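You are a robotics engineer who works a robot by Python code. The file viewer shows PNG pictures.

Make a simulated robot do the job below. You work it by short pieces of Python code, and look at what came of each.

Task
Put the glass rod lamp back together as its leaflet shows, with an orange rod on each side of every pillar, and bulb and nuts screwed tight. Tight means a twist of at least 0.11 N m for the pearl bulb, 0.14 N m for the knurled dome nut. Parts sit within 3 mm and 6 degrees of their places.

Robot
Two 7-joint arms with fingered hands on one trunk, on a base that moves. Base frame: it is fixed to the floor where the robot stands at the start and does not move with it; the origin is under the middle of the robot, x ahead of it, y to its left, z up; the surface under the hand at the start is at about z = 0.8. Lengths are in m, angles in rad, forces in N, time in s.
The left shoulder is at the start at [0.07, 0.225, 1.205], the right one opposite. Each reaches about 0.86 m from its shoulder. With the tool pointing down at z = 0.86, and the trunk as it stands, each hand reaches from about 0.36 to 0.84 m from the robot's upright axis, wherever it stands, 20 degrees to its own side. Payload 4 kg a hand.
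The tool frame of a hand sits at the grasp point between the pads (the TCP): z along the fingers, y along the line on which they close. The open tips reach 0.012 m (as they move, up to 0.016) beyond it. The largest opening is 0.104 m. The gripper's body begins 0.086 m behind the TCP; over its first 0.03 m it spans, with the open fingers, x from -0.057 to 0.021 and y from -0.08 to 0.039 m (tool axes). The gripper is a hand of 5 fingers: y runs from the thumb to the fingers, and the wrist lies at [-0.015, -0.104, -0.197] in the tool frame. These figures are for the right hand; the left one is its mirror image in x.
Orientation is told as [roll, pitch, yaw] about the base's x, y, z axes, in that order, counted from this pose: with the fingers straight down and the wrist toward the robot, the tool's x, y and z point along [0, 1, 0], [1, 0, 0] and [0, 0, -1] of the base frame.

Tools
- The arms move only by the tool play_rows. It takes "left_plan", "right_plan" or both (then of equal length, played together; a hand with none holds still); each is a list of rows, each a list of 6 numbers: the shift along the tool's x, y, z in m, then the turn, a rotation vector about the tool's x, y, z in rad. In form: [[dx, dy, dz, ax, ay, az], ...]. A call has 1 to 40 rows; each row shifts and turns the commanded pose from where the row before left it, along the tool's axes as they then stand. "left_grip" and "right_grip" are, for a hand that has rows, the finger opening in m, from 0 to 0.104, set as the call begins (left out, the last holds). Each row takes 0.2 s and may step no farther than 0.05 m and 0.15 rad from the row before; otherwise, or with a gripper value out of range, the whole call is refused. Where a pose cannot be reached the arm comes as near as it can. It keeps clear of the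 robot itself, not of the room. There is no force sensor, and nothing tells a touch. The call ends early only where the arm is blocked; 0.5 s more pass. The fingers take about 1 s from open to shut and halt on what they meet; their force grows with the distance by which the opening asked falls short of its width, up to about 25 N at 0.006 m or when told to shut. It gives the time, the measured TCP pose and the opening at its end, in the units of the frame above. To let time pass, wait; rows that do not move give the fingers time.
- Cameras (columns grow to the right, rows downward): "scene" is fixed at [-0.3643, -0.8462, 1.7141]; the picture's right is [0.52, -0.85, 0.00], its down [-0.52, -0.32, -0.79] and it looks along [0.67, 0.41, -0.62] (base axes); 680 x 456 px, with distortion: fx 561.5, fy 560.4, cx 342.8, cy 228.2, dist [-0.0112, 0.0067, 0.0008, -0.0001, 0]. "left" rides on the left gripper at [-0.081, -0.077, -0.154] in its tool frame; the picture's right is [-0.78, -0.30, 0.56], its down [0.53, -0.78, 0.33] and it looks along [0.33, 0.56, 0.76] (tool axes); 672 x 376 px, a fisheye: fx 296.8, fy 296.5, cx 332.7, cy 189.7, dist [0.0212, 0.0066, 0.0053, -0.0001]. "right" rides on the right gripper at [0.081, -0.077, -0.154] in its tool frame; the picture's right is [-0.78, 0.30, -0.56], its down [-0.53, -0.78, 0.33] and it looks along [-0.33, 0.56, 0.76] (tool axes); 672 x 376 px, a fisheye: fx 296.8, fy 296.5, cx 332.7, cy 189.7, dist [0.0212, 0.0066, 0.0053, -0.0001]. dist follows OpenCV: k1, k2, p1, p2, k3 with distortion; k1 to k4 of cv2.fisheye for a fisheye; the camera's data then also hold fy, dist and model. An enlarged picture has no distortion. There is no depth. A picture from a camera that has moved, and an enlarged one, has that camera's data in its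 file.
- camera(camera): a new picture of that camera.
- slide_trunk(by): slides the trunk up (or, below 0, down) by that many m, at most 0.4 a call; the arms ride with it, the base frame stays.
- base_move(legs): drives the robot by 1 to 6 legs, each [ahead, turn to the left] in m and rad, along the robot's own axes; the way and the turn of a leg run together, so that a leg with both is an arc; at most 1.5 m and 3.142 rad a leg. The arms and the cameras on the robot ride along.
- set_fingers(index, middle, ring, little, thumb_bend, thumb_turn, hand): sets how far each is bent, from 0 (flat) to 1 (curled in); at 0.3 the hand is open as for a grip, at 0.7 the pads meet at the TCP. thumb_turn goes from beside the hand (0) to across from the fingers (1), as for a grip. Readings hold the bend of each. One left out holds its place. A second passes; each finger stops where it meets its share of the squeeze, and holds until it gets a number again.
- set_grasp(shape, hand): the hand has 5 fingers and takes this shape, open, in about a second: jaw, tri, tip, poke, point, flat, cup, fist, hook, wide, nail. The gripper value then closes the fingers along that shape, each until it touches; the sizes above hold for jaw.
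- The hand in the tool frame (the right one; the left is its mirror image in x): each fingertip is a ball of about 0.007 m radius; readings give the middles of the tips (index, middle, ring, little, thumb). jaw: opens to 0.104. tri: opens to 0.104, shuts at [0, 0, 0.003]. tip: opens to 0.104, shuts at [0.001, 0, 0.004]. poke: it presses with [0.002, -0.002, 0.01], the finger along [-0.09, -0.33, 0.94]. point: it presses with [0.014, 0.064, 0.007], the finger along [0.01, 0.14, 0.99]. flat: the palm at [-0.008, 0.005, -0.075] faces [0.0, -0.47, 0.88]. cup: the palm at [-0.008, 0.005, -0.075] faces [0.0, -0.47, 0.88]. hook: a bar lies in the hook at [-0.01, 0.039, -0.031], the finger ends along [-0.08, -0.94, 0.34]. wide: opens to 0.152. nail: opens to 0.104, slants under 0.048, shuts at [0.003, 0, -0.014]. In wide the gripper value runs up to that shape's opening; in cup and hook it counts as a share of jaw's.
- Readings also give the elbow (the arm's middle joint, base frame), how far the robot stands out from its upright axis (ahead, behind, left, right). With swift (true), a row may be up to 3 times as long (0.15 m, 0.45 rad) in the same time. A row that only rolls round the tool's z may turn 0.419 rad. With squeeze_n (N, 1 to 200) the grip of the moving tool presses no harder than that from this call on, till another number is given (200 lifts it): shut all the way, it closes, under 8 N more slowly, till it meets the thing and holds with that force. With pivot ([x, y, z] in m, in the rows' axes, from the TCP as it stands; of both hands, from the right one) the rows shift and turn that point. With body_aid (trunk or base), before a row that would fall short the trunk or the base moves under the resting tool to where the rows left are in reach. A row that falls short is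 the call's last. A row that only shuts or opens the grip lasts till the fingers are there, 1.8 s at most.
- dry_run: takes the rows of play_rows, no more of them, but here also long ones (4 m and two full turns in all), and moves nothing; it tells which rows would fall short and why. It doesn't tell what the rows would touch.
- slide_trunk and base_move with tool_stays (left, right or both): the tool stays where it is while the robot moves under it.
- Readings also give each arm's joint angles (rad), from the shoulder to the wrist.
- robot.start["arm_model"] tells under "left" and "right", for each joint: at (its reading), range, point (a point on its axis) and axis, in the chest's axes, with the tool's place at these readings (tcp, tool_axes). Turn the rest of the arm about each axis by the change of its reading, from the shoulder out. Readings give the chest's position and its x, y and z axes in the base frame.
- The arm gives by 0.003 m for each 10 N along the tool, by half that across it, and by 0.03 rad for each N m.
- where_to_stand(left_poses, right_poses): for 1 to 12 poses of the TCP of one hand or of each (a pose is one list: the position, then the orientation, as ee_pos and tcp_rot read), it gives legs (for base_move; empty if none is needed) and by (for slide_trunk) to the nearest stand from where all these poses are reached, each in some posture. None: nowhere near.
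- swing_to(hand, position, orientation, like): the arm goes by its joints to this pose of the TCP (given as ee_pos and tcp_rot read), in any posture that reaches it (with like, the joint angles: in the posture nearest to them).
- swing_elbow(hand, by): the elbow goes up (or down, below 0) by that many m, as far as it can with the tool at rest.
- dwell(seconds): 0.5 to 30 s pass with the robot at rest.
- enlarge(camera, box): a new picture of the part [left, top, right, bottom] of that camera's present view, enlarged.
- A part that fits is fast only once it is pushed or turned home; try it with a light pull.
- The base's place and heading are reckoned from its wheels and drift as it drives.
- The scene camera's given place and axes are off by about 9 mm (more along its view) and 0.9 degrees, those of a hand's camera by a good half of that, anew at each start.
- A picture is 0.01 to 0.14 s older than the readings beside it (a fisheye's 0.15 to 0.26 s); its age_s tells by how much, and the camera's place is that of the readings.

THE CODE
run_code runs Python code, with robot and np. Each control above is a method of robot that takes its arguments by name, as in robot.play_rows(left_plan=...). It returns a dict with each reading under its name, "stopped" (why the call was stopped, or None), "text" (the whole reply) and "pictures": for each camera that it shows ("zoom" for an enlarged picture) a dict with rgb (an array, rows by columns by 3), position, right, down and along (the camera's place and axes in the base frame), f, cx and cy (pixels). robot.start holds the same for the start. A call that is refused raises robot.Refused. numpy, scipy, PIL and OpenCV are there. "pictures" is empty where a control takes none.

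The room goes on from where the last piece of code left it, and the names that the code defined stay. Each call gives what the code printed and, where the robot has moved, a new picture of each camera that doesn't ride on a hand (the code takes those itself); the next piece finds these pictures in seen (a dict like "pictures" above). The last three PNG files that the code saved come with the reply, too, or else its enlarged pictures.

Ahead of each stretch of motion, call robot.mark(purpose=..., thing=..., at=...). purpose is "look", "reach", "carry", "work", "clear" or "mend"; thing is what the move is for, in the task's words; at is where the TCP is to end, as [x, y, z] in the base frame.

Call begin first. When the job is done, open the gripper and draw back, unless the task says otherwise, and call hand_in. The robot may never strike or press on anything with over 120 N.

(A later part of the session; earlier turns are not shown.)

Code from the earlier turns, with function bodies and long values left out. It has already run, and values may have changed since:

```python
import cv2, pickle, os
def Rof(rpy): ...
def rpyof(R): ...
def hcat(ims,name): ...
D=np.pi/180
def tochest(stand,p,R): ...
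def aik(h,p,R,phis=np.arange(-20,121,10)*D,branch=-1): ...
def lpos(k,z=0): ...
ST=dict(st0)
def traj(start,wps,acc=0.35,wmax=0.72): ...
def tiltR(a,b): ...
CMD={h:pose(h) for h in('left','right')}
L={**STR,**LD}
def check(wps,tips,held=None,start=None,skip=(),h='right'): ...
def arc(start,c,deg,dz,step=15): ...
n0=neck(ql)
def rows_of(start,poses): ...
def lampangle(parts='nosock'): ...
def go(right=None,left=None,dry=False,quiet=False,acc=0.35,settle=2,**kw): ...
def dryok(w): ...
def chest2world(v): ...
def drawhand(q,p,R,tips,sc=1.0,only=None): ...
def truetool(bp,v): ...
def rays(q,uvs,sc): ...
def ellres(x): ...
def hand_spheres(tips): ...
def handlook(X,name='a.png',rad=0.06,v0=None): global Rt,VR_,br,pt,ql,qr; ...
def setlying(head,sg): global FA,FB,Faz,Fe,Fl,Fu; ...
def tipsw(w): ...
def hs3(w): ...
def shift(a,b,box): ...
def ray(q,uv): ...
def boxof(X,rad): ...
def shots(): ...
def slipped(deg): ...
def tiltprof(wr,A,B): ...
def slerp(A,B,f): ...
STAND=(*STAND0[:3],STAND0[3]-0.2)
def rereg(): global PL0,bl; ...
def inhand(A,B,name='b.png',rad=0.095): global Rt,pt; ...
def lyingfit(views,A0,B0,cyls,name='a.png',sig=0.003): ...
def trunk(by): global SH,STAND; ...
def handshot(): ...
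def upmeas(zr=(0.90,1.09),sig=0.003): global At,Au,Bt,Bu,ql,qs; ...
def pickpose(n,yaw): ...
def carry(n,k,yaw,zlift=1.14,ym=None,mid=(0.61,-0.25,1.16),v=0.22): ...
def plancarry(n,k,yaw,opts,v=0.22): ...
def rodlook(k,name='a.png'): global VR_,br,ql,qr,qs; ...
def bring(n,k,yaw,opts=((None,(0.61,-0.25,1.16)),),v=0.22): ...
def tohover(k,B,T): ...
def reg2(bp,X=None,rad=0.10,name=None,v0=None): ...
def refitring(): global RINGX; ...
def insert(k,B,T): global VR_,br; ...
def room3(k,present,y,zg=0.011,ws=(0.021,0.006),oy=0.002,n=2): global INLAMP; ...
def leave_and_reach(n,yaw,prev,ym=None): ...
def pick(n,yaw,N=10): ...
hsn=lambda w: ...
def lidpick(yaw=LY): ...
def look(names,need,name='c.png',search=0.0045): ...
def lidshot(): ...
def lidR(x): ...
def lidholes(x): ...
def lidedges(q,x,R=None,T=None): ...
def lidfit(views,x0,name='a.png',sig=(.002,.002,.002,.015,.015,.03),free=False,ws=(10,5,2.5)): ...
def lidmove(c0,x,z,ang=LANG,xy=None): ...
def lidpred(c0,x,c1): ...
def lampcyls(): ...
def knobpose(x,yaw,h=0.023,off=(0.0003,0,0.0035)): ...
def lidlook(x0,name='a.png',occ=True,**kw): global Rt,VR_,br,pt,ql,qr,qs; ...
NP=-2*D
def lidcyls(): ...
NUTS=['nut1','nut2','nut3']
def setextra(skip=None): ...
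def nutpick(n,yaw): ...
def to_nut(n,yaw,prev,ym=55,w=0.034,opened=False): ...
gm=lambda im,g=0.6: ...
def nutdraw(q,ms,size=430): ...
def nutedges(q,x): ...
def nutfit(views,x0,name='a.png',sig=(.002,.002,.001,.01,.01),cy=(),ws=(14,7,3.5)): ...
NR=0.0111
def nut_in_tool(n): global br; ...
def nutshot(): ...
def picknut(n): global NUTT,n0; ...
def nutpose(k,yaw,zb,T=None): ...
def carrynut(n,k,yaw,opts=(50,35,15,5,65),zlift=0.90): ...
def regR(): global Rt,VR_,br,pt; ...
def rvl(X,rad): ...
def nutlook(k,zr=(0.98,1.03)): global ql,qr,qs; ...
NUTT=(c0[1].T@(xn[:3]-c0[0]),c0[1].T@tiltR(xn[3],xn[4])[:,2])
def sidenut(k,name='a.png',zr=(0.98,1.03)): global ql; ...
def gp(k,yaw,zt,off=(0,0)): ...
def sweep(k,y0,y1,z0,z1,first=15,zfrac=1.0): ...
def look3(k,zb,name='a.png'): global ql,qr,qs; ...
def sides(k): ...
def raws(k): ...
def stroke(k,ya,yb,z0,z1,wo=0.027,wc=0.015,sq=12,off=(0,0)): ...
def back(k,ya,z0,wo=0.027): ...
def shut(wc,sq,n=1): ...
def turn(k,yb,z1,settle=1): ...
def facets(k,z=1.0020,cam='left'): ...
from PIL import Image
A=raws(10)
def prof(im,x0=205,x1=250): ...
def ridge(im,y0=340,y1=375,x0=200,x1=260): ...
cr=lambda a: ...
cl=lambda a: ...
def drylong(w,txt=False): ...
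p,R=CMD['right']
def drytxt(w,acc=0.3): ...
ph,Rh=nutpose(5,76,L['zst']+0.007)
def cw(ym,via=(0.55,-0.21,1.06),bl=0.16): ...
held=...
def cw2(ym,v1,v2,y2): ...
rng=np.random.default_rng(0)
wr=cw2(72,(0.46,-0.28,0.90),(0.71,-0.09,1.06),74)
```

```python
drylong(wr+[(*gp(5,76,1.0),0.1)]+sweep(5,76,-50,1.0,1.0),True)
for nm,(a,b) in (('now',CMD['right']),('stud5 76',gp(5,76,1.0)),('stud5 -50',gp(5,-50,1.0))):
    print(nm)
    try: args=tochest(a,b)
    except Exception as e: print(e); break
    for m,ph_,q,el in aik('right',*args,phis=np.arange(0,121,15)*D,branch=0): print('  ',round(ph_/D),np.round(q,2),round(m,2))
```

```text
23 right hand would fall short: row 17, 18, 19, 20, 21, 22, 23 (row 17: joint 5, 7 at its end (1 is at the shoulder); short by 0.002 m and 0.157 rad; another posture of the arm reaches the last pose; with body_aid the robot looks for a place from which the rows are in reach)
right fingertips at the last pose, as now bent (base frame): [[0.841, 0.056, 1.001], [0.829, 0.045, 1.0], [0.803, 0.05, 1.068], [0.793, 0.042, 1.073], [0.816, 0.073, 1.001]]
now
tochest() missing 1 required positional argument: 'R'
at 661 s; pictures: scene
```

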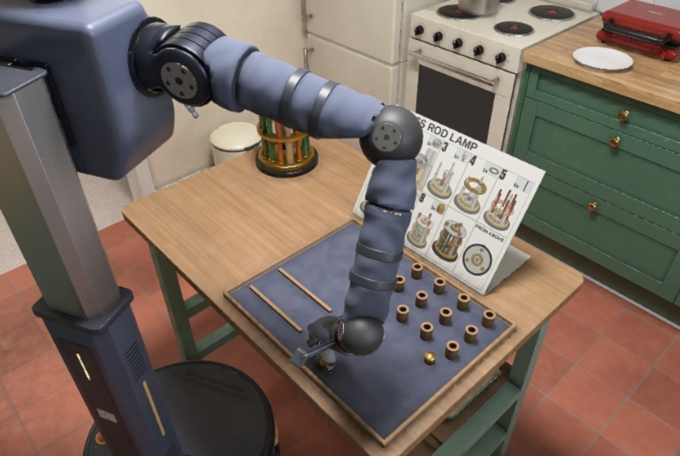

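```python
print(STAND)
def showq(nm,a,b):
    print(nm)
    for m,ph_,q,el in aik('right',*tochest(STAND,a,b),phis=np.arange(0,121,15)*D,branch=0):
        if q[1]<1.6 and abs(q[0])<2.2: print('  ',round(ph_/D),np.round(q,2),round(m,2))
showq('now',*CMD['right']); showq('stud5 76',*gp(5,76,1.0))
for i in (10,14,18): showq(str(i),*traj(CMD['right'],cw(44),0.3)[i])
```

```text
(0.1137, 0.0114, 0.206, 0.147)
now
   0 [-0.46  0.02  1.53  1.49  0.95 -1.98 -2.32] 0.02
   0 [-0.46  0.02  1.53  1.49 -2.2   1.99  0.82] 0.02
   15 [-0.63  0.04  1.33  1.49  1.17 -1.83 -2.22] 0.18
   15 [-0.63  0.04  1.33  1.49 -1.98  1.83  0.92] 0.18
   30 [-0.8   0.1   1.15  1.49  1.36 -1.65 -2.17] 0.35
   30 [-0.8   0.1   1.15  1.49 -1.78  1.65  0.97] 0.35
   45 [-0.95  0.18  0.97  1.49  1.55 -1.47 -2.15] 0.21
   45 [-0.95  0.18  0.97  1.49 -1.59  1.47  0.99] 0.21
   60 [-1.08  0.29  0.8   1.49  1.74 -1.29 -2.16] 0.07
   60 [-1.08  0.29  0.8   1.49 -1.4   1.29  0.98] 0.07
stud5 76
   0 [ 1.04 -0.03 -0.    0.58  0.58 -1.33 -1.15] 0.37
   0 [ 1.04 -0.03 -0.    0.58 -2.56  1.33  1.99] 0.3
   15 [ 1.05  0.04 -0.25  0.58  0.82 -1.28 -1.09] 0.44
   15 [ 1.05  0.04 -0.25  0.58 -2.33  1.28  2.05] 0.44
   30 [ 1.08  0.1  -0.51  0.58  1.05 -1.21 -1.04] 0.51
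   30 [ 1.08  0.1  -0.51  0.58 -2.09  1.21  2.1 ] 0.51
   45 [ 1.12  0.16 -0.76  0.58  1.29 -1.14 -1.01] 0.55
   45 [ 1.12  0.16 -0.76  0.58 -1.85  1.14  2.13] 0.55
   60 [ 1.18  0.21 -1.03  0.58  1.53 -1.07 -0.99] 0.55
   60 [ 1.18  0.21 -1.03  0.58 -1.61  1.07  2.15] 0.55
   75 [ 1.25  0.24 -1.29  0.58  1.79 -0.99 -1.  ] 0.55
   75 [ 1.25  0.24 -1.29  0.58 -1.36  0.99  2.14] 0.55
   90 [ 1.32  0.25 -1.56  0.58  2.06 -0.92 -1.03] 0.55
   90 [ 1.32  0.25 -1.56  0.58 -1.09  0.92  2.11] 0.55
   105 [ 1.39  0.24 -1.83  0.58  2.34 -0.85 -1.09] 0.52
   105 [ 1.39  0.24 -1.83  0.58 -0.8   0.85  2.05] 0.55
   120 [ 1.46  0.21 -2.1   0.58  2.65 -0.81 -1.18] 0.21
   120 [ 1.46  0.21 -2.1   0.58 -0.49  0.81  1.96] 0.47
10
   0 [-0.43  0.06  1.01  2.34  1.16 -1.87 -1.09] 0.14
   0 [-0.43  0.06  1.01  2.34 -1.98  1.87  2.05] 0.14
   15 [-0.62  0.19  0.92  2.34  1.26 -1.64 -1.  ] 0.17
   15 [-0.62  0.19  0.92  2.34 -1.88  1.64  2.14] 0.17
   30 [-0.81  0.34  0.85  2.34  1.35 -1.4  -0.94] 0.17
   30 [-0.81  0.34  0.85  2.34 -1.79  1.4   2.2 ] 0.17
   45 [-1.    0.5   0.81  2.34  1.42 -1.16 -0.89] 0.16
   45 [-1.    0.5   0.81  2.34 -1.72  1.16  2.25] 0.16
14
   0 [-0.06  0.24  0.51  2.31  0.88 -1.85 -0.62] 0.16
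   0 [-0.06  0.24  0.51  2.31 -2.26  1.85  2.52] 0.16
   15 [-0.17  0.45  0.43  2.31  1.   -1.65 -0.47] 0.2
   15 [-0.17  0.45  0.43  2.31 -2.14  1.65  2.67] 0.2
   30 [-0.28  0.66  0.36  2.31  1.09 -1.43 -0.35] 0.2
   30 [-0.28  0.66  0.36  2.31 -2.06  1.44  2.79] 0.2
   45 [-0.39  0.88  0.32  2.31  1.15 -1.21 -0.24] 0.2
   45 [-0.39  0.88  0.32  2.31 -1.99  1.21  2.9 ] 0.1
   60 [-0.52  1.11  0.31  2.31  1.19 -0.99 -0.13] 0.2
   75 [-0.75  1.32  0.41  2.31  1.21 -0.76 -0.01] 0.2
18
   0 [ 0.39  0.17  0.14  1.91  0.67 -1.82 -0.63] 0.19
   0 [ 0.39  0.17  0.14  1.91 -2.48  1.82  2.51] 0.19
   15 [ 0.38  0.37 -0.01  1.91  0.84 -1.67 -0.47] 0.34
   15 [ 0.38  0.37 -0.01  1.91 -2.3   1.67  2.67] 0.33
   30 [ 0.4   0.58 -0.18  1.91  0.98 -1.49 -0.33] 0.51
   30 [ 0.4   0.58 -0.18  1.91 -2.16  1.49  2.81] 0.19
   45 [ 0.48  0.78 -0.39  1.91  1.1  -1.3  -0.22] 0.6
   45 [ 0.48  0.78 -0.39  1.91 -2.04  1.3   2.92] 0.08
   60 [ 0.64  0.96 -0.68  1.91  1.21 -1.1  -0.13] 0.6
   75 [ 0.95  1.09 -1.1   1.91  1.31 -0.89 -0.05] 0.6
   90 [ 1.41  1.13 -1.68  1.91  1.41 -0.68  0.02] 0.6
   105 [ 1.83  1.05 -2.21  1.91  1.52 -0.46  0.06] 0.36
at 661 s; pictures: none, as the robot has not moved
```

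```python
def fullok(w,tail):
    rows=rows_of(CMD['right'],traj(CMD['right'],w,0.3)); tl=rows_of(w[-1][:2],tail); r=robot.dry_run(right_plan=(rows+tl)[:40]); assert len(rows+tl)<=40
    return int('every row is in reach' in r['text'])
tail=[gp(5,y,1.0) for y in (76,55,34,13,-8,-29,-50)]
for via,yms in (((0.55,-0.21,1.06),(40,44,48)),((0.6,-0.2,1.04),(42,46)),((0.55,-0.20,1.04),(44,48,52)),((0.52,-0.2,1.02),(48,52,56))):
    for ym in yms:
        print(via,ym,[fullok(cw(ym+rng.normal(0,1)*(i>0),np.array(via)+rng.normal(0,0.006,3)*(i>0)),tail) for i in range(6)])
```

```text
(0.55, -0.21, 1.06) 40 [1, 1, 1, 1, 1, 1]
(0.55, -0.21, 1.06) 44 [1, 1, 1, 1, 1, 1]
(0.55, -0.21, 1.06) 48 [1, 1, 1, 1, 1, 1]
(0.6, -0.2, 1.04) 42 [1, 1, 1, 1, 1, 1]
(0.6, -0.2, 1.04) 46 [1, 1, 1, 1, 1, 1]
(0.55, -0.2, 1.04) 44 [1, 1, 1, 1, 1, 1]
(0.55, -0.2, 1.04) 48 [1, 1, 1, 1, 1, 1]
(0.55, -0.2, 1.04) 52 [1, 1, 1, 1, 1, 1]
(0.52, -0.2, 1.02) 48 [1, 1, 1, 1, 1, 1]
(0.52, -0.2, 1.02) 52 [1, 1, 1, 1, 1, 1]
(0.52, -0.2, 1.02) 56 [1, 1, 1, 1, 1, 1]
at 661 s; pictures: scene
```

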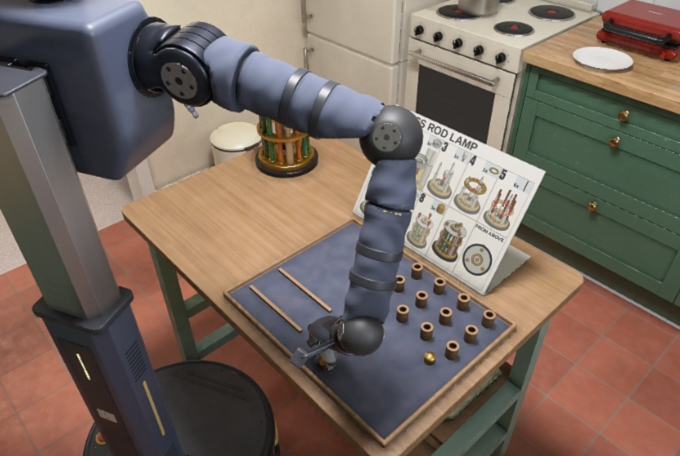

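```python
wr=cw(48,(0.55,-0.20,1.04)); dw,cl=check(wr,ST['right_fingertips'],held); assert cl>0.002
robot.mark(purpose='carry',thing='knurled dome nut',at=[float(a) for a in nutpose(5,76,0.990)[0]])
go(right=wr,acc=0.3); NUTS.remove('nut2'); f=ST['right_fingertips']; print('held',ST['right_gripper_width'],f[0],f[1],f[4],ST['right_elbow'])
x=nutlook(5); hcat([cv2.resize(n0,(450,450)),cv2.resize(nutshot(),(450,450))],'b.png')
```

```text
28 rows; wrist 0.283 0.617 clear mm 7.3 held row 27 leaflet 0.159 other hand 0.206
right: 31 rows, at [0.8265 0.0616 1.0201] [-0.1 -1.9 76. ] err mm [-1.1  3.3  0.7] fk [-0.3  3.   0.9] mrad [-2.3 -1.5  0.5] w 0.0147 q [ 1.23  0.28 -1.22  0.7   1.7  -1.01 -0.93] t 667.9
held 0.0147 [0.0087, 0.013, 0.0042] [-0.0092, 0.0143, 0.0036] [0.0006, -0.016, 0.0025] [0.5467, -0.2038, 1.2511]
scores [0.73 0.73 0.73 0.72 0.67] [-0.0003  0.0024 -0.0002 -0.0019  0.0024  0.0048]
true-cmd [ 0.3  3.6 -0.1]
scores [0.41 0.36 0.35 0.35 0.33] [-0.     -0.0006  0.0006 -0.0011  0.0006]
nut off stud [0.2 2.9] bottom 1.0059 tilt [-1.8  1.1]
az 139 -143
at 668 s; pictures: scene, c.png, a.png, b.png
```

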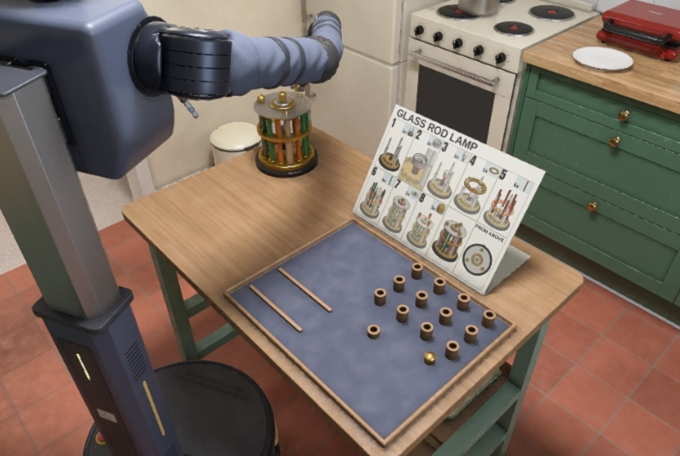

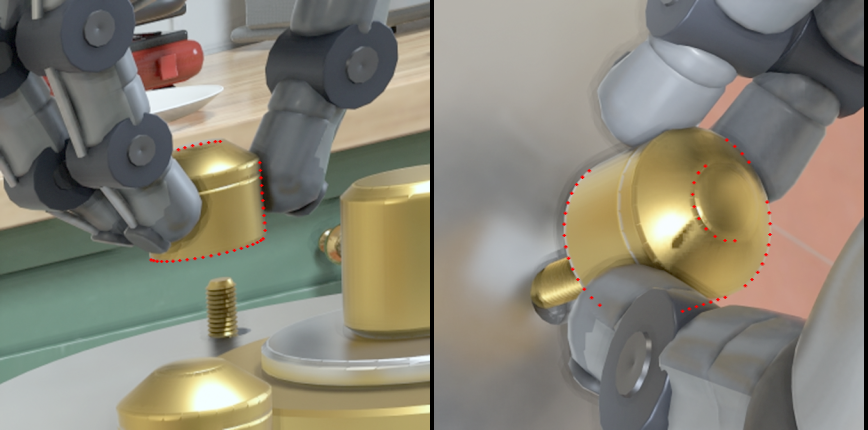

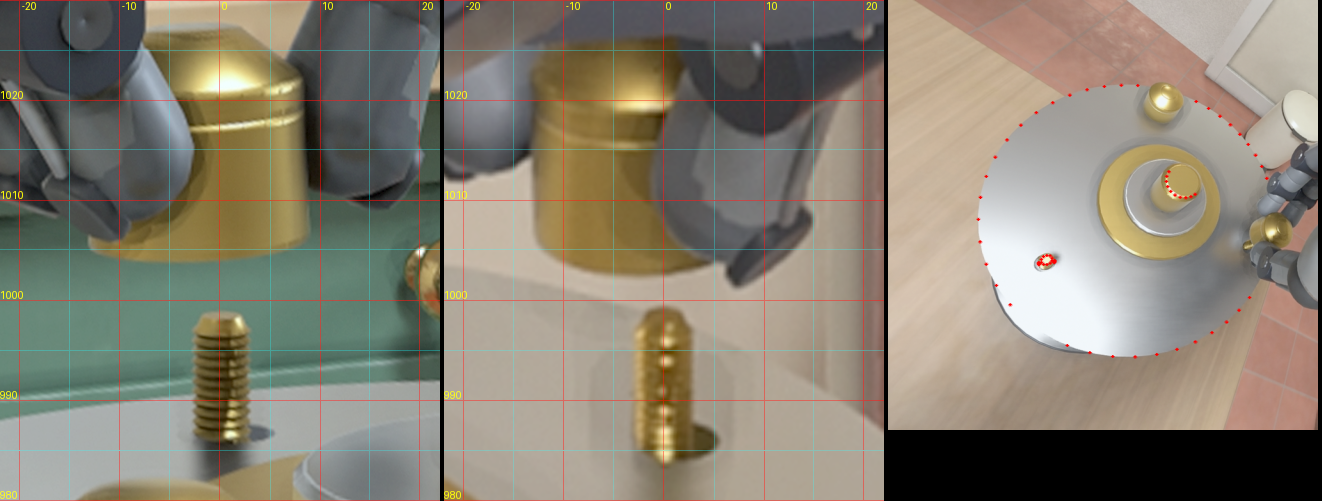

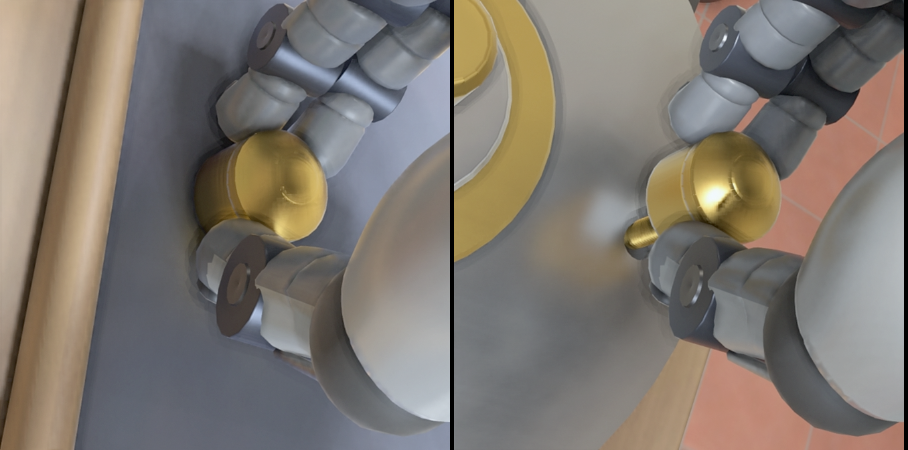

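```python
p,R=CMD['right']; p=p+np.array([0.0003,0.0032,0.0002]); CMD['right']=(p,R)
c=np.r_[lpos(5)[:2]+[0.0003,0.0028],1.0059]; e=tiltR(x[3],x[4])@np.array([0,0,1.]); NUTT=(R.T@(c-p),R.T@e); print(NUTT)
M=tiltR(-x[3],-x[4]); R2=M@R
def npz(zb): return np.r_[lpos(5)[:2],zb]-R2@NUTT[0],R2
w=[(*npz(1.0015),0.03,0.002),(*npz(0.9905),0.025)]
setextra(5); w2=arc(w[-1][:2],lpos(5),-25,-0.0015); w2+=arc(w2[-1][:2],lpos(5),-101,0.0)
print(dryok(w+w2)); check(w+w2,ST['right_fingertips']); print(np.round(rpyof(R2)/D,1))
go(right=w,acc=0.2)
C0=raws(5); hcat([gm(a,0.7) for a in C0]+[cv2.resize(nutshot(),(500,500))],'a.png')
```

```text
(array([ 0.0002, -0.0009,  0.0137]), array([-0.0111,  0.07  , -0.9975]))
True
21 rows; wrist 0.552 0.63 clear mm 5.1 th row 7 leaflet 0.203 other hand 0.174
[-0.6 -4.  76. ]
right: 6 rows, at [0.8252 0.0576 1.0042] [-0.8 -4.  76. ] err mm [-2.2 -0.7 -0. ] fk [-0.3 -0.5 -0.2] mrad [-0.7 -2.8 -1.2] w 0.0141 q [ 1.18  0.3  -1.19  0.71  1.71 -0.96 -0.97] t 669.5
at 670 s; pictures: scene, a.png
```

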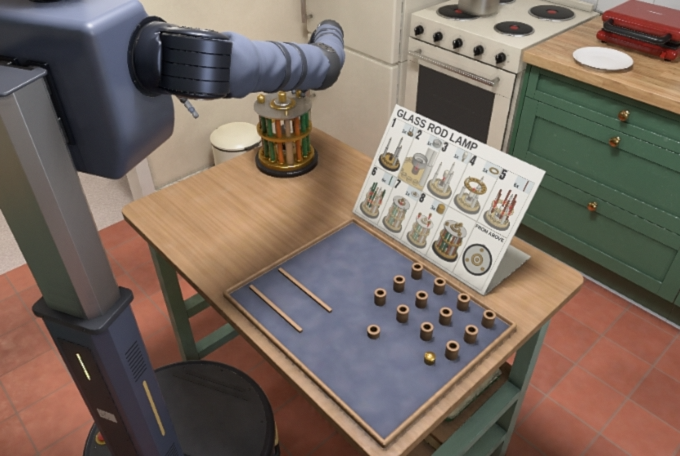

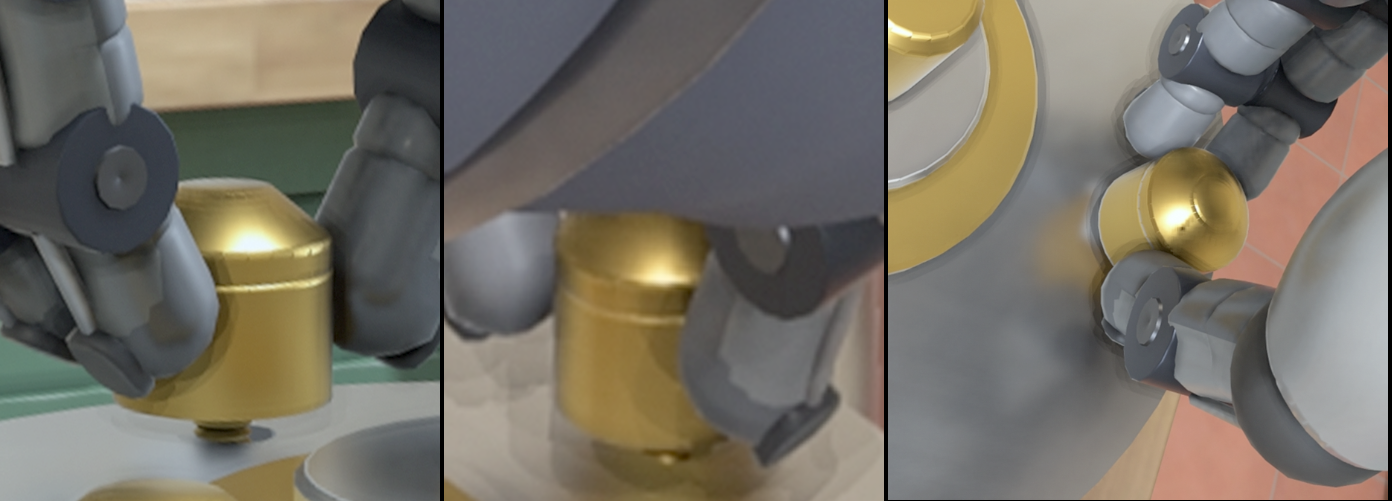

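```python
robot.mark(purpose='work',thing='knurled dome nut',at=[float(lpos(5)[0]),float(lpos(5)[1]),1.002])
go(right=w2,settle=1); f=ST['right_fingertips']; print(f[0],f[1],f[4])
C1=raws(5); hcat([gm(a,0.7) for a in C1]+[cv2.resize(nutshot(),(500,500))],'a.png')
for y in (-50,-40,-20,0,20,50,80):
    a=gp(5,y,0.9995); print(y,end=' '); check([(a[0]+[0,0,0.0002],a[1],0.1)],tipsw(0.027),start=a)
```

```text
right: 19 rows, at [0.8264 0.0569 1.0033] [ -0.8  -4.1 -49.7] err mm [-0.9 -1.4  0.6] fk [0.1 0.9 1.6] mrad [-2.6  1.6  3.9] w 0.0134 q [ 1.25 -0.12 -1.36  0.51  0.49 -1.54  1.77] t 673.9
[0.0088, 0.0134, 0.0036] [-0.0087, 0.0135, 0.0042] [0.0002, -0.0173, 0.0022]
-50 1 rows; wrist 0.627 0.627 clear mm 6.2 th row 0 leaflet 0.269 other hand 0.185
-40 1 rows; wrist 0.61 0.61 clear mm 5.9 th row 0 leaflet 0.267 other hand 0.186
-20 1 rows; wrist 0.582 0.582 clear mm 3.8 th row 0 leaflet 0.267 other hand 0.187
0 1 rows; wrist 0.564 0.564 clear mm 4.2 th row 0 leaflet 0.271 other hand 0.202
20 1 rows; wrist 0.56 0.56 clear mm 6.0 f0 row 0 leaflet 0.264 other hand 0.222
50 1 rows; wrist 0.582 0.582 clear mm 6.0 f0 row 0 leaflet 0.227 other hand 0.211
80 1 rows; wrist 0.628 0.628 clear mm 6.0 f0 row 0 leaflet 0.215 other hand 0.198
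at 674 s; pictures: scene, a.png
```

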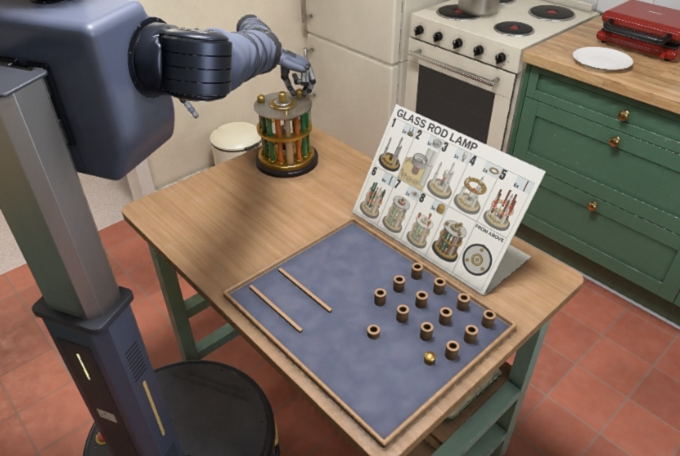

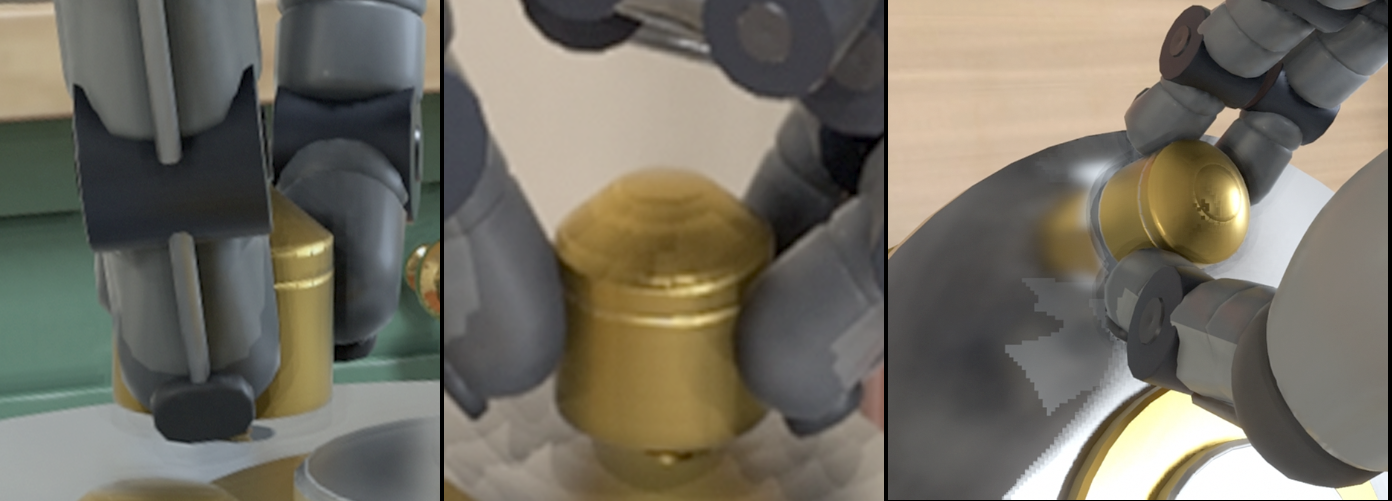

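```python
rg=ridge(C1[1],310,335); print(rg)
def rundown(k,ya,yb,n,stop=353.5,zlow=0.9988):
    global rg,A
    for i in range(n):
        zb=0.9858+(359.6-rg)*1e-4; z0=max(zb+0.0115,zlow)
        stroke(k,ya,yb,z0,max(z0-0.0004,zlow)); A=raws(k); r2=ridge(A[1],int(rg)-6,int(rg)+12); print('ridge',round(r2,1),'advance',round((r2-rg)/10,2)); adv=r2-rg; rg=r2
        if adv<2 or rg>stop: break
    hcat([gm(a,0.7) for a in A]+[cv2.resize(nutshot(),(500,500))],'a.png')
rundown(5,80,-50,3)
```

```text
320.9634082093835
grip 0.0183 [0.0093, 0.0129, 0.0028] [-0.0085, 0.0146, 0.0031] [0.0, -0.0152, 0.0016]
right: 19 rows, at [0.8246 0.0575 1.0048] [  0.3  -0.9 -50. ] err mm [-2.6 -0.4  0.5] fk [-0.7 -1.2 -0.3] mrad [ 4.3 -2.9 -0.3] w 0.0164 q [ 1.25 -0.07 -1.36  0.57  0.54 -1.54  1.78] t 684.4
end  0.0164 [0.0083, 0.0135, 0.0039] [-0.0095, 0.0141, 0.0031] [0.0008, -0.0149, 0.0028]
ridge 324.6 advance 0.37
grip 0.0182 [0.0075, 0.0129, 0.0032] [-0.0087, 0.0135, 0.0026] [0.0001, -0.0166, 0.002]
right: 19 rows, at [0.8264 0.0572 1.0048] [  0.2  -1.3 -49.7] err mm [-0.8 -0.7  0.9] fk [-0.3  1.1  2.3] mrad [-2.3 -5.9  4.7] w 0.0169 q [ 1.27 -0.07 -1.42  0.58  0.6  -1.54  1.79] t 695.4
end  0.0169 [0.0097, 0.0149, 0.0038] [-0.0093, 0.0151, 0.004] [0.0001, -0.0172, 0.0024]
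ridge 327.2 advance 0.26
grip 0.0175 [0.0085, 0.013, 0.0047] [-0.0088, 0.0132, 0.003] [0.0001, -0.0163, 0.0024]
right: 19 rows, at [0.8257 0.0568 1.0048] [  0.3  -0.7 -49.7] err mm [-1.5 -1.1  1.2] fk [-0.6 -0.5 -0.1] mrad [ 6.6 -1.   4.7] w 0.0158 q [ 1.28 -0.06 -1.46  0.58  0.64 -1.52  1.8 ] t 707.5
end  0.0158 [0.0092, 0.0148, 0.0037] [-0.0088, 0.0132, 0.003] [0.0007, -0.0168, 0.0034]
ridge 330.4 advance 0.31
at 708 s; pictures: scene, a.png
```

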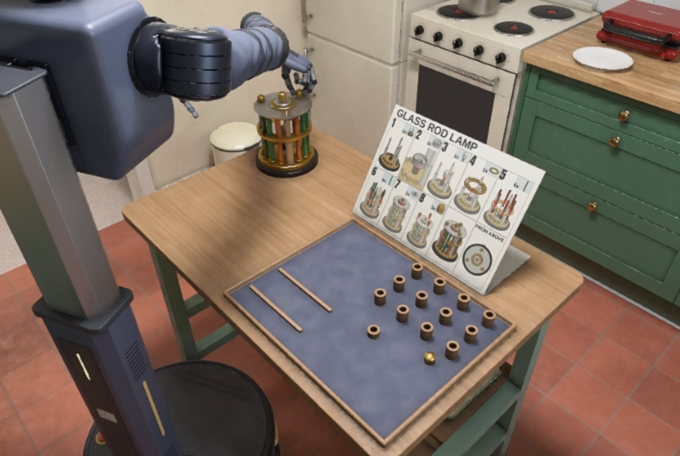

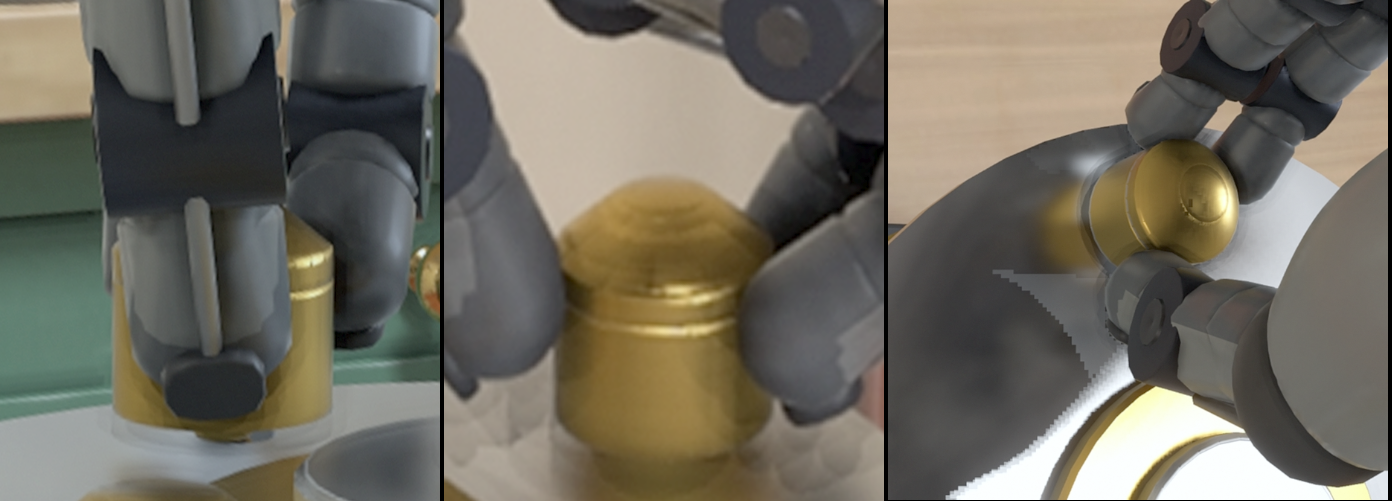

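```python
p,R=CMD['right']; CMD['right']=(p+np.array([-0.0009,-0.0004,0.0005]),R)
rundown(5,80,-50,4); print(lampangle())
```

```text
grip 0.0161 [0.0092, 0.014, 0.0041] [-0.0089, 0.015, 0.0031] [0.0005, -0.0165, 0.0034]
right: 19 rows, at [0.8277 0.0579 1.0028] [  0.1  -0.7 -49.8] err mm [ 0.5 -0.  -0.5] fk [ 0.8  0.8 -0.3] mrad [4.1 2.1 2.7] w 0.0153 q [ 1.3  -0.08 -1.53  0.54  0.72 -1.5   1.8 ] t 718.1
end  0.0153 [0.0092, 0.014, 0.0041] [-0.0077, 0.0148, 0.0031] [0.0006, -0.0157, 0.0027]
ridge 333.7 advance 0.34
grip 0.0166 [0.0084, 0.0145, 0.0046] [-0.0092, 0.0153, 0.004] [0.0001, -0.0172, 0.0031]
right: 19 rows, at [0.8257 0.0575 1.0031] [  0.1  -1.  -50. ] err mm [-1.5 -0.4  0.1] fk [-1.1  0.4  0.8] mrad [ 1.  -0.5 -0.3] w 0.0174 q [ 1.31 -0.08 -1.56  0.56  0.75 -1.5   1.82] t 728.8
end  0.0174 [0.0084, 0.0145, 0.0046] [-0.0085, 0.015, 0.0027] [0.0006, -0.0155, 0.0029]
ridge 337.0 advance 0.32
grip 0.0192 [0.008, 0.0139, 0.0036] [-0.0091, 0.0136, 0.0035] [0.0011, -0.0159, 0.0021]
right: 19 rows, at [0.8272 0.0576 1.0029] [  0.   -0.9 -49.8] err mm [-0.  -0.3  0.2] fk [-0.7 -0.1 -0.8] mrad [1.9 1.6 3.7] w 0.0173 q [ 1.32 -0.08 -1.62  0.55  0.81 -1.48  1.83] t 740.1
end  0.0173 [0.0096, 0.0144, 0.0028] [-0.0085, 0.0131, 0.0028] [0.0014, -0.0162, 0.0016]
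ridge 340.4 advance 0.34
grip 0.0186 [0.0078, 0.0142, 0.0028] [-0.0081, 0.0133, 0.0024] [0.0014, -0.0149, 0.0013]
right: 19 rows, at [0.8262 0.0581 1.002 ] [  0.2  -1.2 -49.7] err mm [-1.   0.2 -0.3] fk [ 0.2 -0.   0. ] mrad [-0.8 -4.6  4.7] w 0.0172 q [ 1.34 -0.08 -1.68  0.56  0.86 -1.48  1.85] t 751.3
end  0.0172 [0.0076, 0.0153, 0.0026] [-0.0087, 0.0132, 0.0031] [0.0002, -0.0161, 0.0035]
ridge 343.2 advance 0.28
(array([ 0.03,  0.14, -0.12]), np.float64(0.38))
at 751 s; pictures: scene, a.png
```

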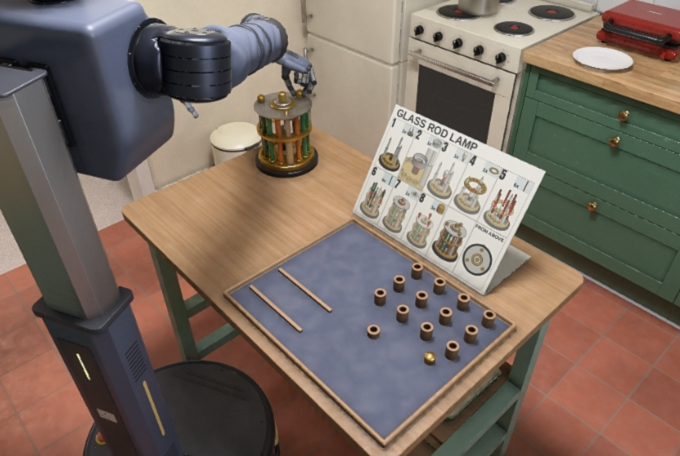

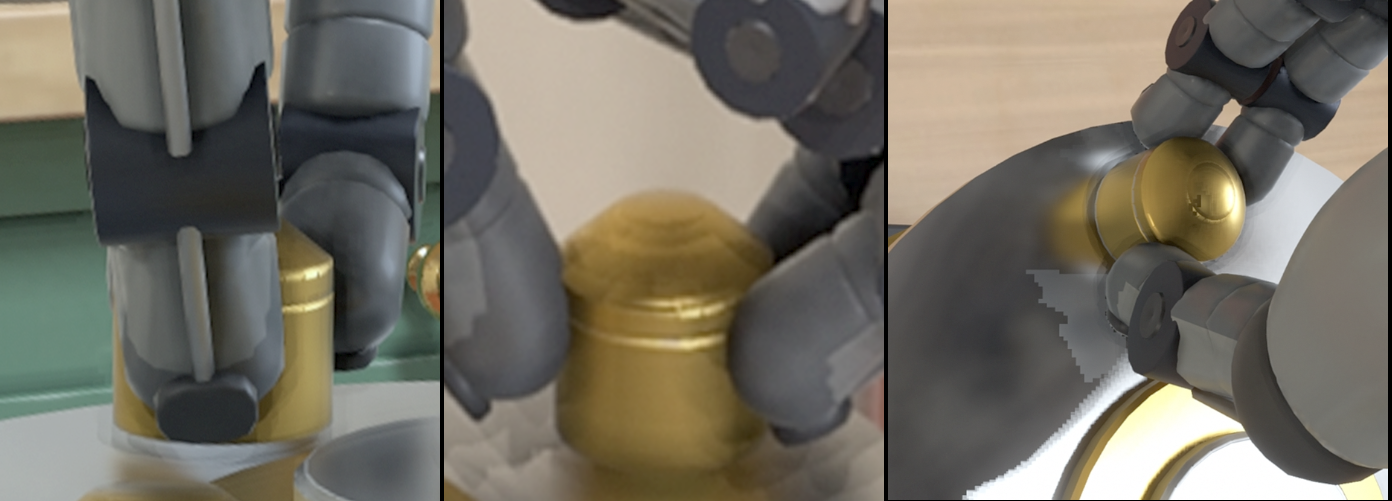

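```python
rundown(5,80,-50,3)
```

```text
grip 0.0188 [0.008, 0.0145, 0.0032] [-0.0087, 0.0135, 0.003] [-0.0006, -0.0161, 0.0015]
right: 19 rows, at [0.8267 0.0574 1.0017] [  0.1  -1.  -49.8] err mm [-0.5 -0.5 -0.6] fk [-0.   1.3  0.7] mrad [ 0.2 -1.1  3.7] w 0.0187 q [ 1.34 -0.08 -1.71  0.54  0.89 -1.46  1.85] t 761.7
end  0.0187 [0.009, 0.0141, 0.0031] [-0.0095, 0.0141, 0.0035] [-0.0015, -0.0154, 0.0021]
ridge 347.1 advance 0.4
grip 0.0168 [0.009, 0.0156, 0.004] [-0.0074, 0.0142, 0.004] [0.0006, -0.0172, 0.0032]
right: 19 rows, at [0.8267 0.0577 1.001 ] [  0.2  -1.  -50. ] err mm [-0.5 -0.2 -1.3] fk [-0.3 -0.9  0.4] mrad [ 2.2 -3.4  0.7] w 0.0159 q [ 1.35 -0.07 -1.72  0.56  0.91 -1.46  1.86] t 772.3
end  0.0159 [0.0092, 0.0136, 0.0039] [-0.0091, 0.013, 0.0042] [0.0014, -0.0165, 0.0034]
ridge 349.8 advance 0.27
grip 0.0187 [0.0094, 0.0137, 0.004] [-0.0089, 0.0142, 0.0035] [0.0001, -0.0145, 0.0019]
right: 19 rows, at [0.8278 0.0564 1.0028] [  0.1  -1.1 -49.5] err mm [ 0.6 -1.5  0.5] fk [-0.2 -0.4 -0. ] mrad [ 0.1 -2.5  8.7] w 0.0169 q [ 1.34 -0.07 -1.7   0.56  0.88 -1.46  1.85] t 783.1
end  0.0169 [0.0084, 0.0137, 0.0028] [-0.0089, 0.0142, 0.0035] [0.0001, -0.0158, 0.003]
ridge 353.4 advance 0.36
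at 783 s; pictures: scene, a.png
```

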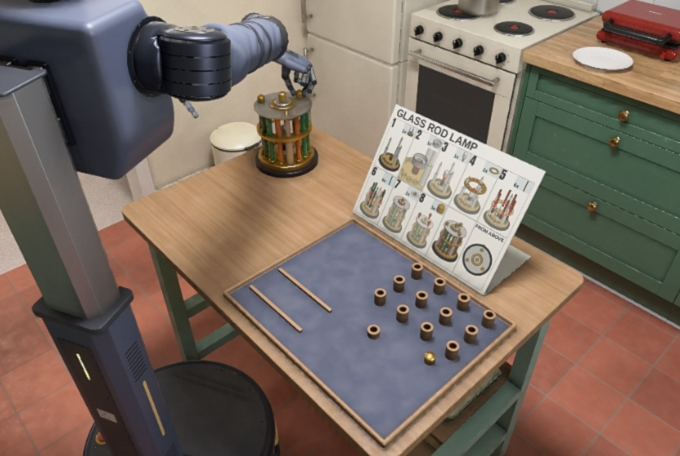

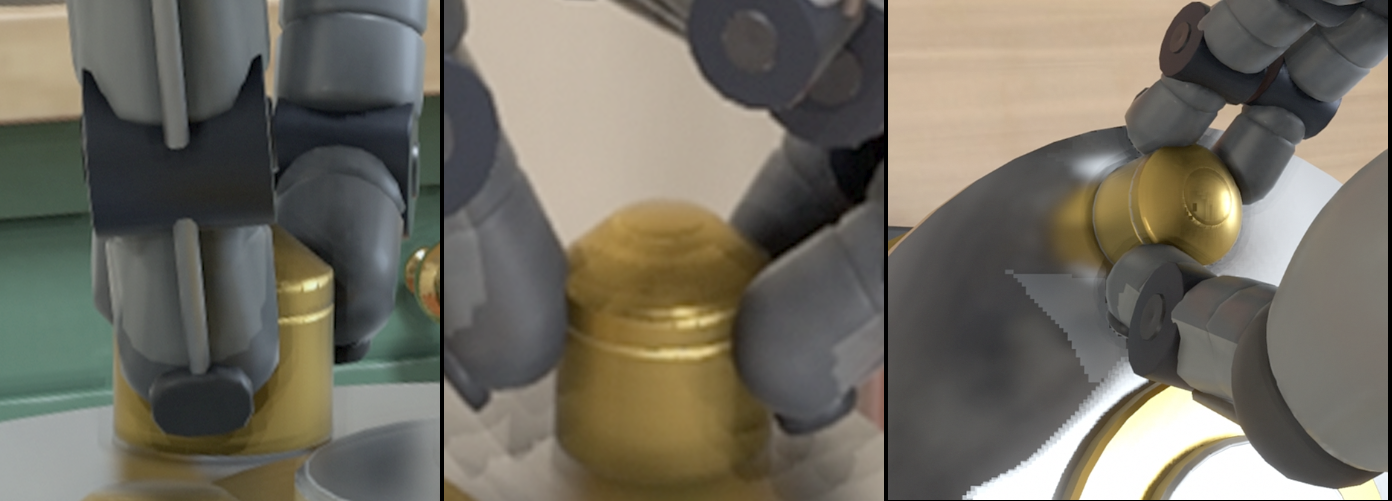

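```python
stroke(5,80,-50,0.9984,0.9983,wc=0.0142,sq=18); A=raws(5); r2=ridge(A[1],int(rg)-6,int(rg)+12); print('ridge',round(r2,1),'advance',round((r2-rg)/10,2)); rg=r2
hcat([gm(a,0.7) for a in A]+[cv2.resize(nutshot(),(500,500))],'a.png')
```

```text
grip 0.0167 [0.0091, 0.0137, 0.0033] [-0.0094, 0.0135, 0.0029] [0.0014, -0.015, 0.0023]
right: 19 rows, at [0.8264 0.0568 1.0017] [  0.4  -1.  -49.6] err mm [-0.8 -1.1 -0.1] fk [-1.1 -0.1 -1. ] mrad [ 4.1 -5.7  6.8] w 0.0159 q [ 1.35 -0.07 -1.71  0.58  0.89 -1.46  1.86] t 794.0
end  0.0159 [0.0082, 0.0143, 0.0028] [-0.0095, 0.0133, 0.0033] [0.0, -0.0154, 0.0034]
ridge 356.6 advance 0.32
at 794 s; pictures: scene, a.png
```

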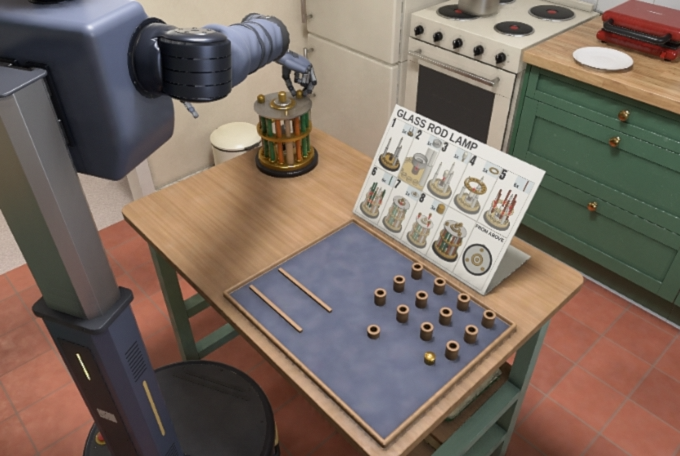

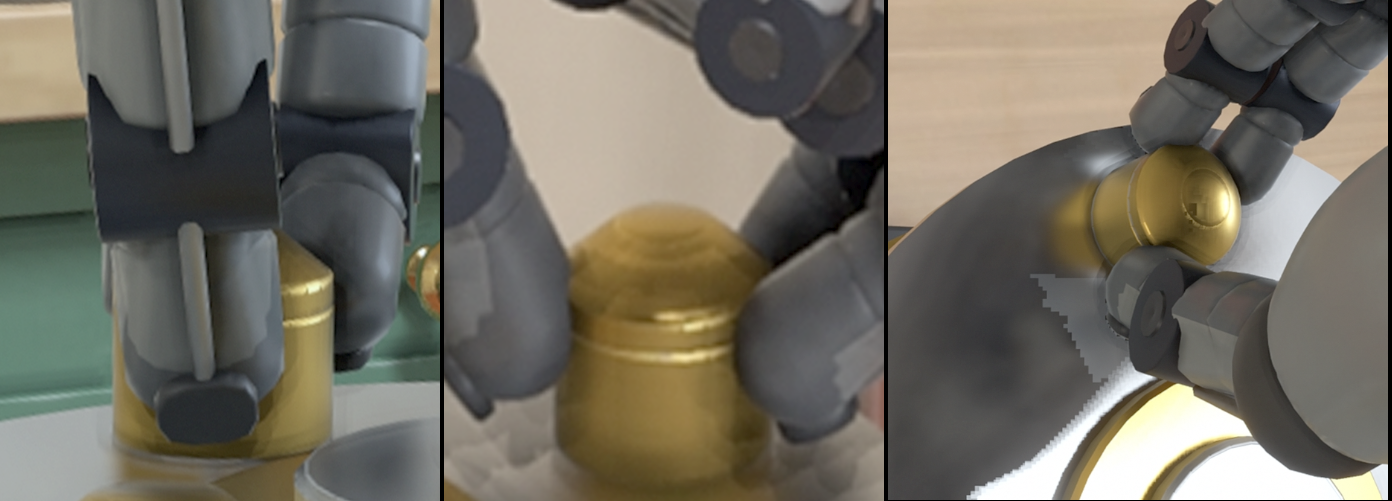

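```python
back(5,80,0.9982); shut(0.013,25,1); h0=nutshot()
turn(5,30,0.9982); F0=facets(5); h1=nutshot()
turn(5,-2,0.9982); F1=facets(5); h2=nutshot(); A=raws(5); print(ridge(A[1],345,370))
Image.fromarray(gm(np.vstack([F0,F1]),0.7)).save('b.png')
hcat([cv2.resize(h,(450,450)) for h in(h0,h1,h2)]+[gm(A[1],0.7)],'a.png')
```

```text
grip 0.0157 [0.0079, 0.0121, 0.004] [-0.0092, 0.0132, 0.0035] [-0.0007, -0.0151, 0.0024]
right: 10 rows, at [0.8281 0.0563 1.0019] [-0.1 -1.4 30.5] err mm [ 0.4 -1.8  0.2] fk [-1.1 -1.6  1.4] mrad [ 1.6 -6.7  9.4] w 0.0146 q [ 1.4   0.4  -1.78  1.13  1.12 -0.67  0.67] t 802.9
end  0.0146 [0.0083, 0.0144, 0.0037] [-0.0088, 0.0133, 0.0042] [-0.0008, -0.0157, 0.003]
right: 7 rows, at [0.8268 0.0568 1.003 ] [ 0.2 -1.3 -1.6] err mm [-0.7 -1.2  1.3] fk [-1.1  1.   1.2] mrad [ 2.8 -5.6  7. ] w 0.0147 q [ 1.4   0.3  -1.78  1.13  0.83 -1.03  1.39] t 804.8
end  0.0147 [0.0083, 0.0144, 0.0037] [-0.0081, 0.0138, 0.0024] [0.0005, -0.0155, 0.0025]
358.91827526688576
at 805 s; pictures: scene, b.png, a.png
```

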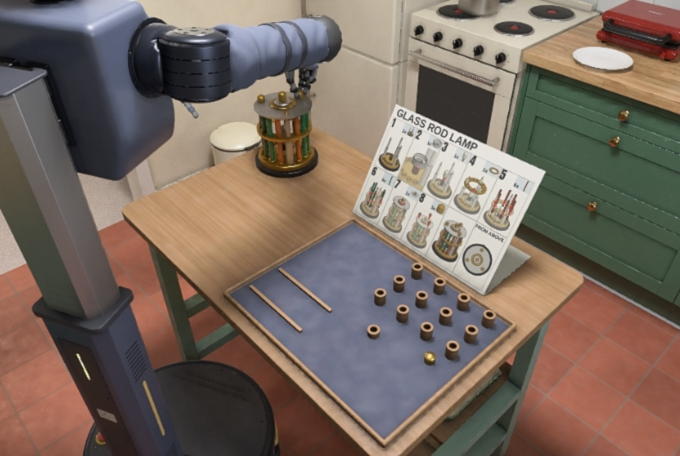

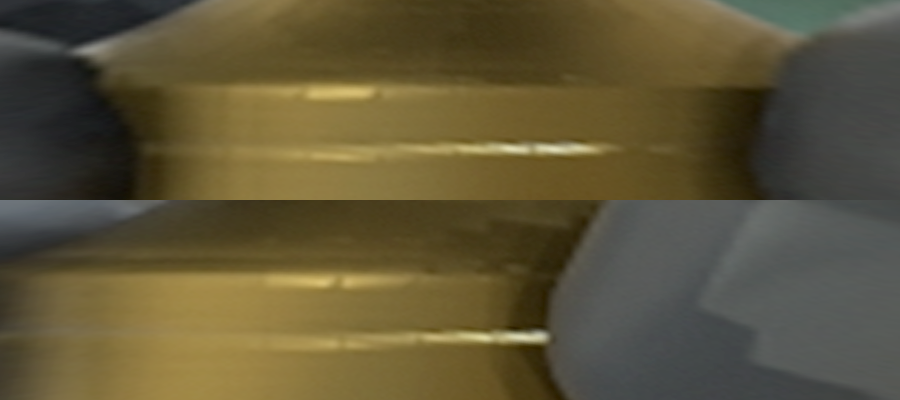

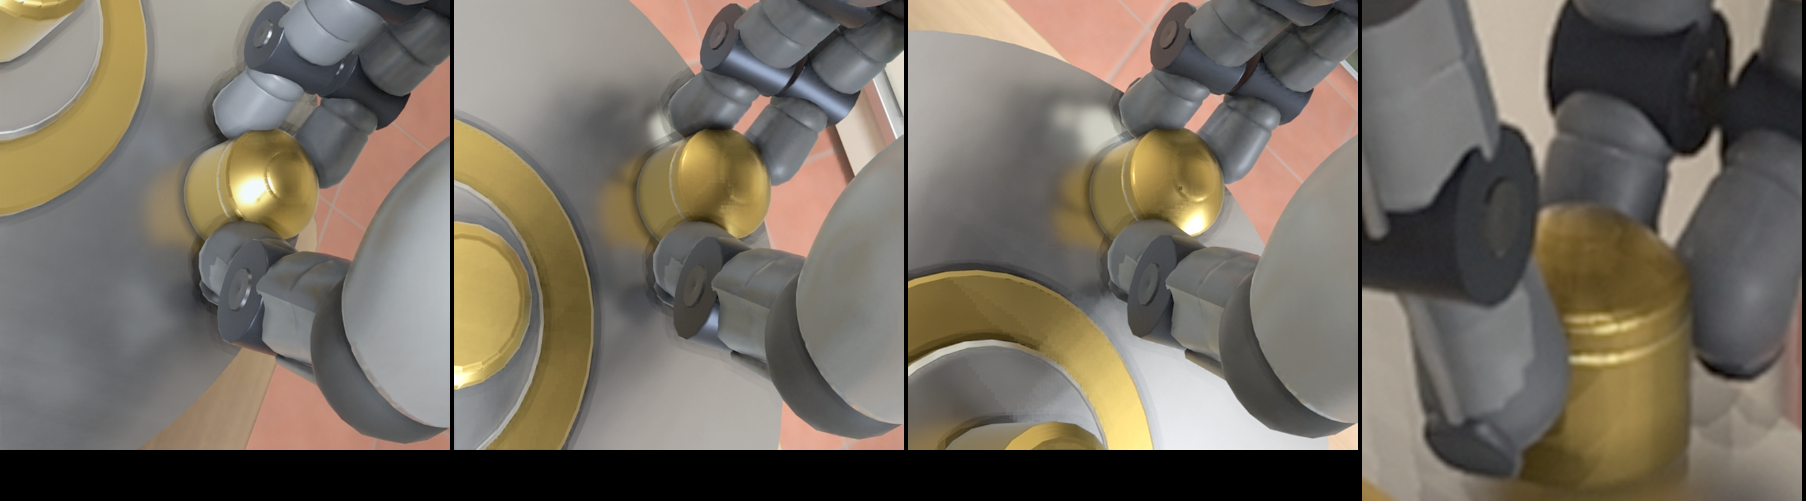

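```python
turn(5,-34,0.9982); h3=nutshot(); A3=raws(5); print(ridge(A3[1],345,370))
hcat([cv2.resize(h,(450,450)) for h in(h2,h3)]+[gm(A3[1],0.7)],'a.png'); Image.fromarray(np.vstack([cr(A[1]),cr(A3[1])])).save('b.png')
```

```text
right: 7 rows, at [0.8265 0.0573 1.0032] [  0.2  -1.2 -33.5] err mm [-0.8 -0.6  1.5] fk [-0.9  0.9  0.3] mrad [ 1.4 -5.2  8.5] w 0.0154 q [ 1.36  0.09 -1.73  0.86  0.84 -1.36  1.76] t 806.7
end  0.0154 [0.0083, 0.0144, 0.0037] [-0.0099, 0.0127, 0.0044] [0.0003, -0.0156, 0.0032]
359.45219817757607
at 807 s; pictures: scene, a.png, b.png
```

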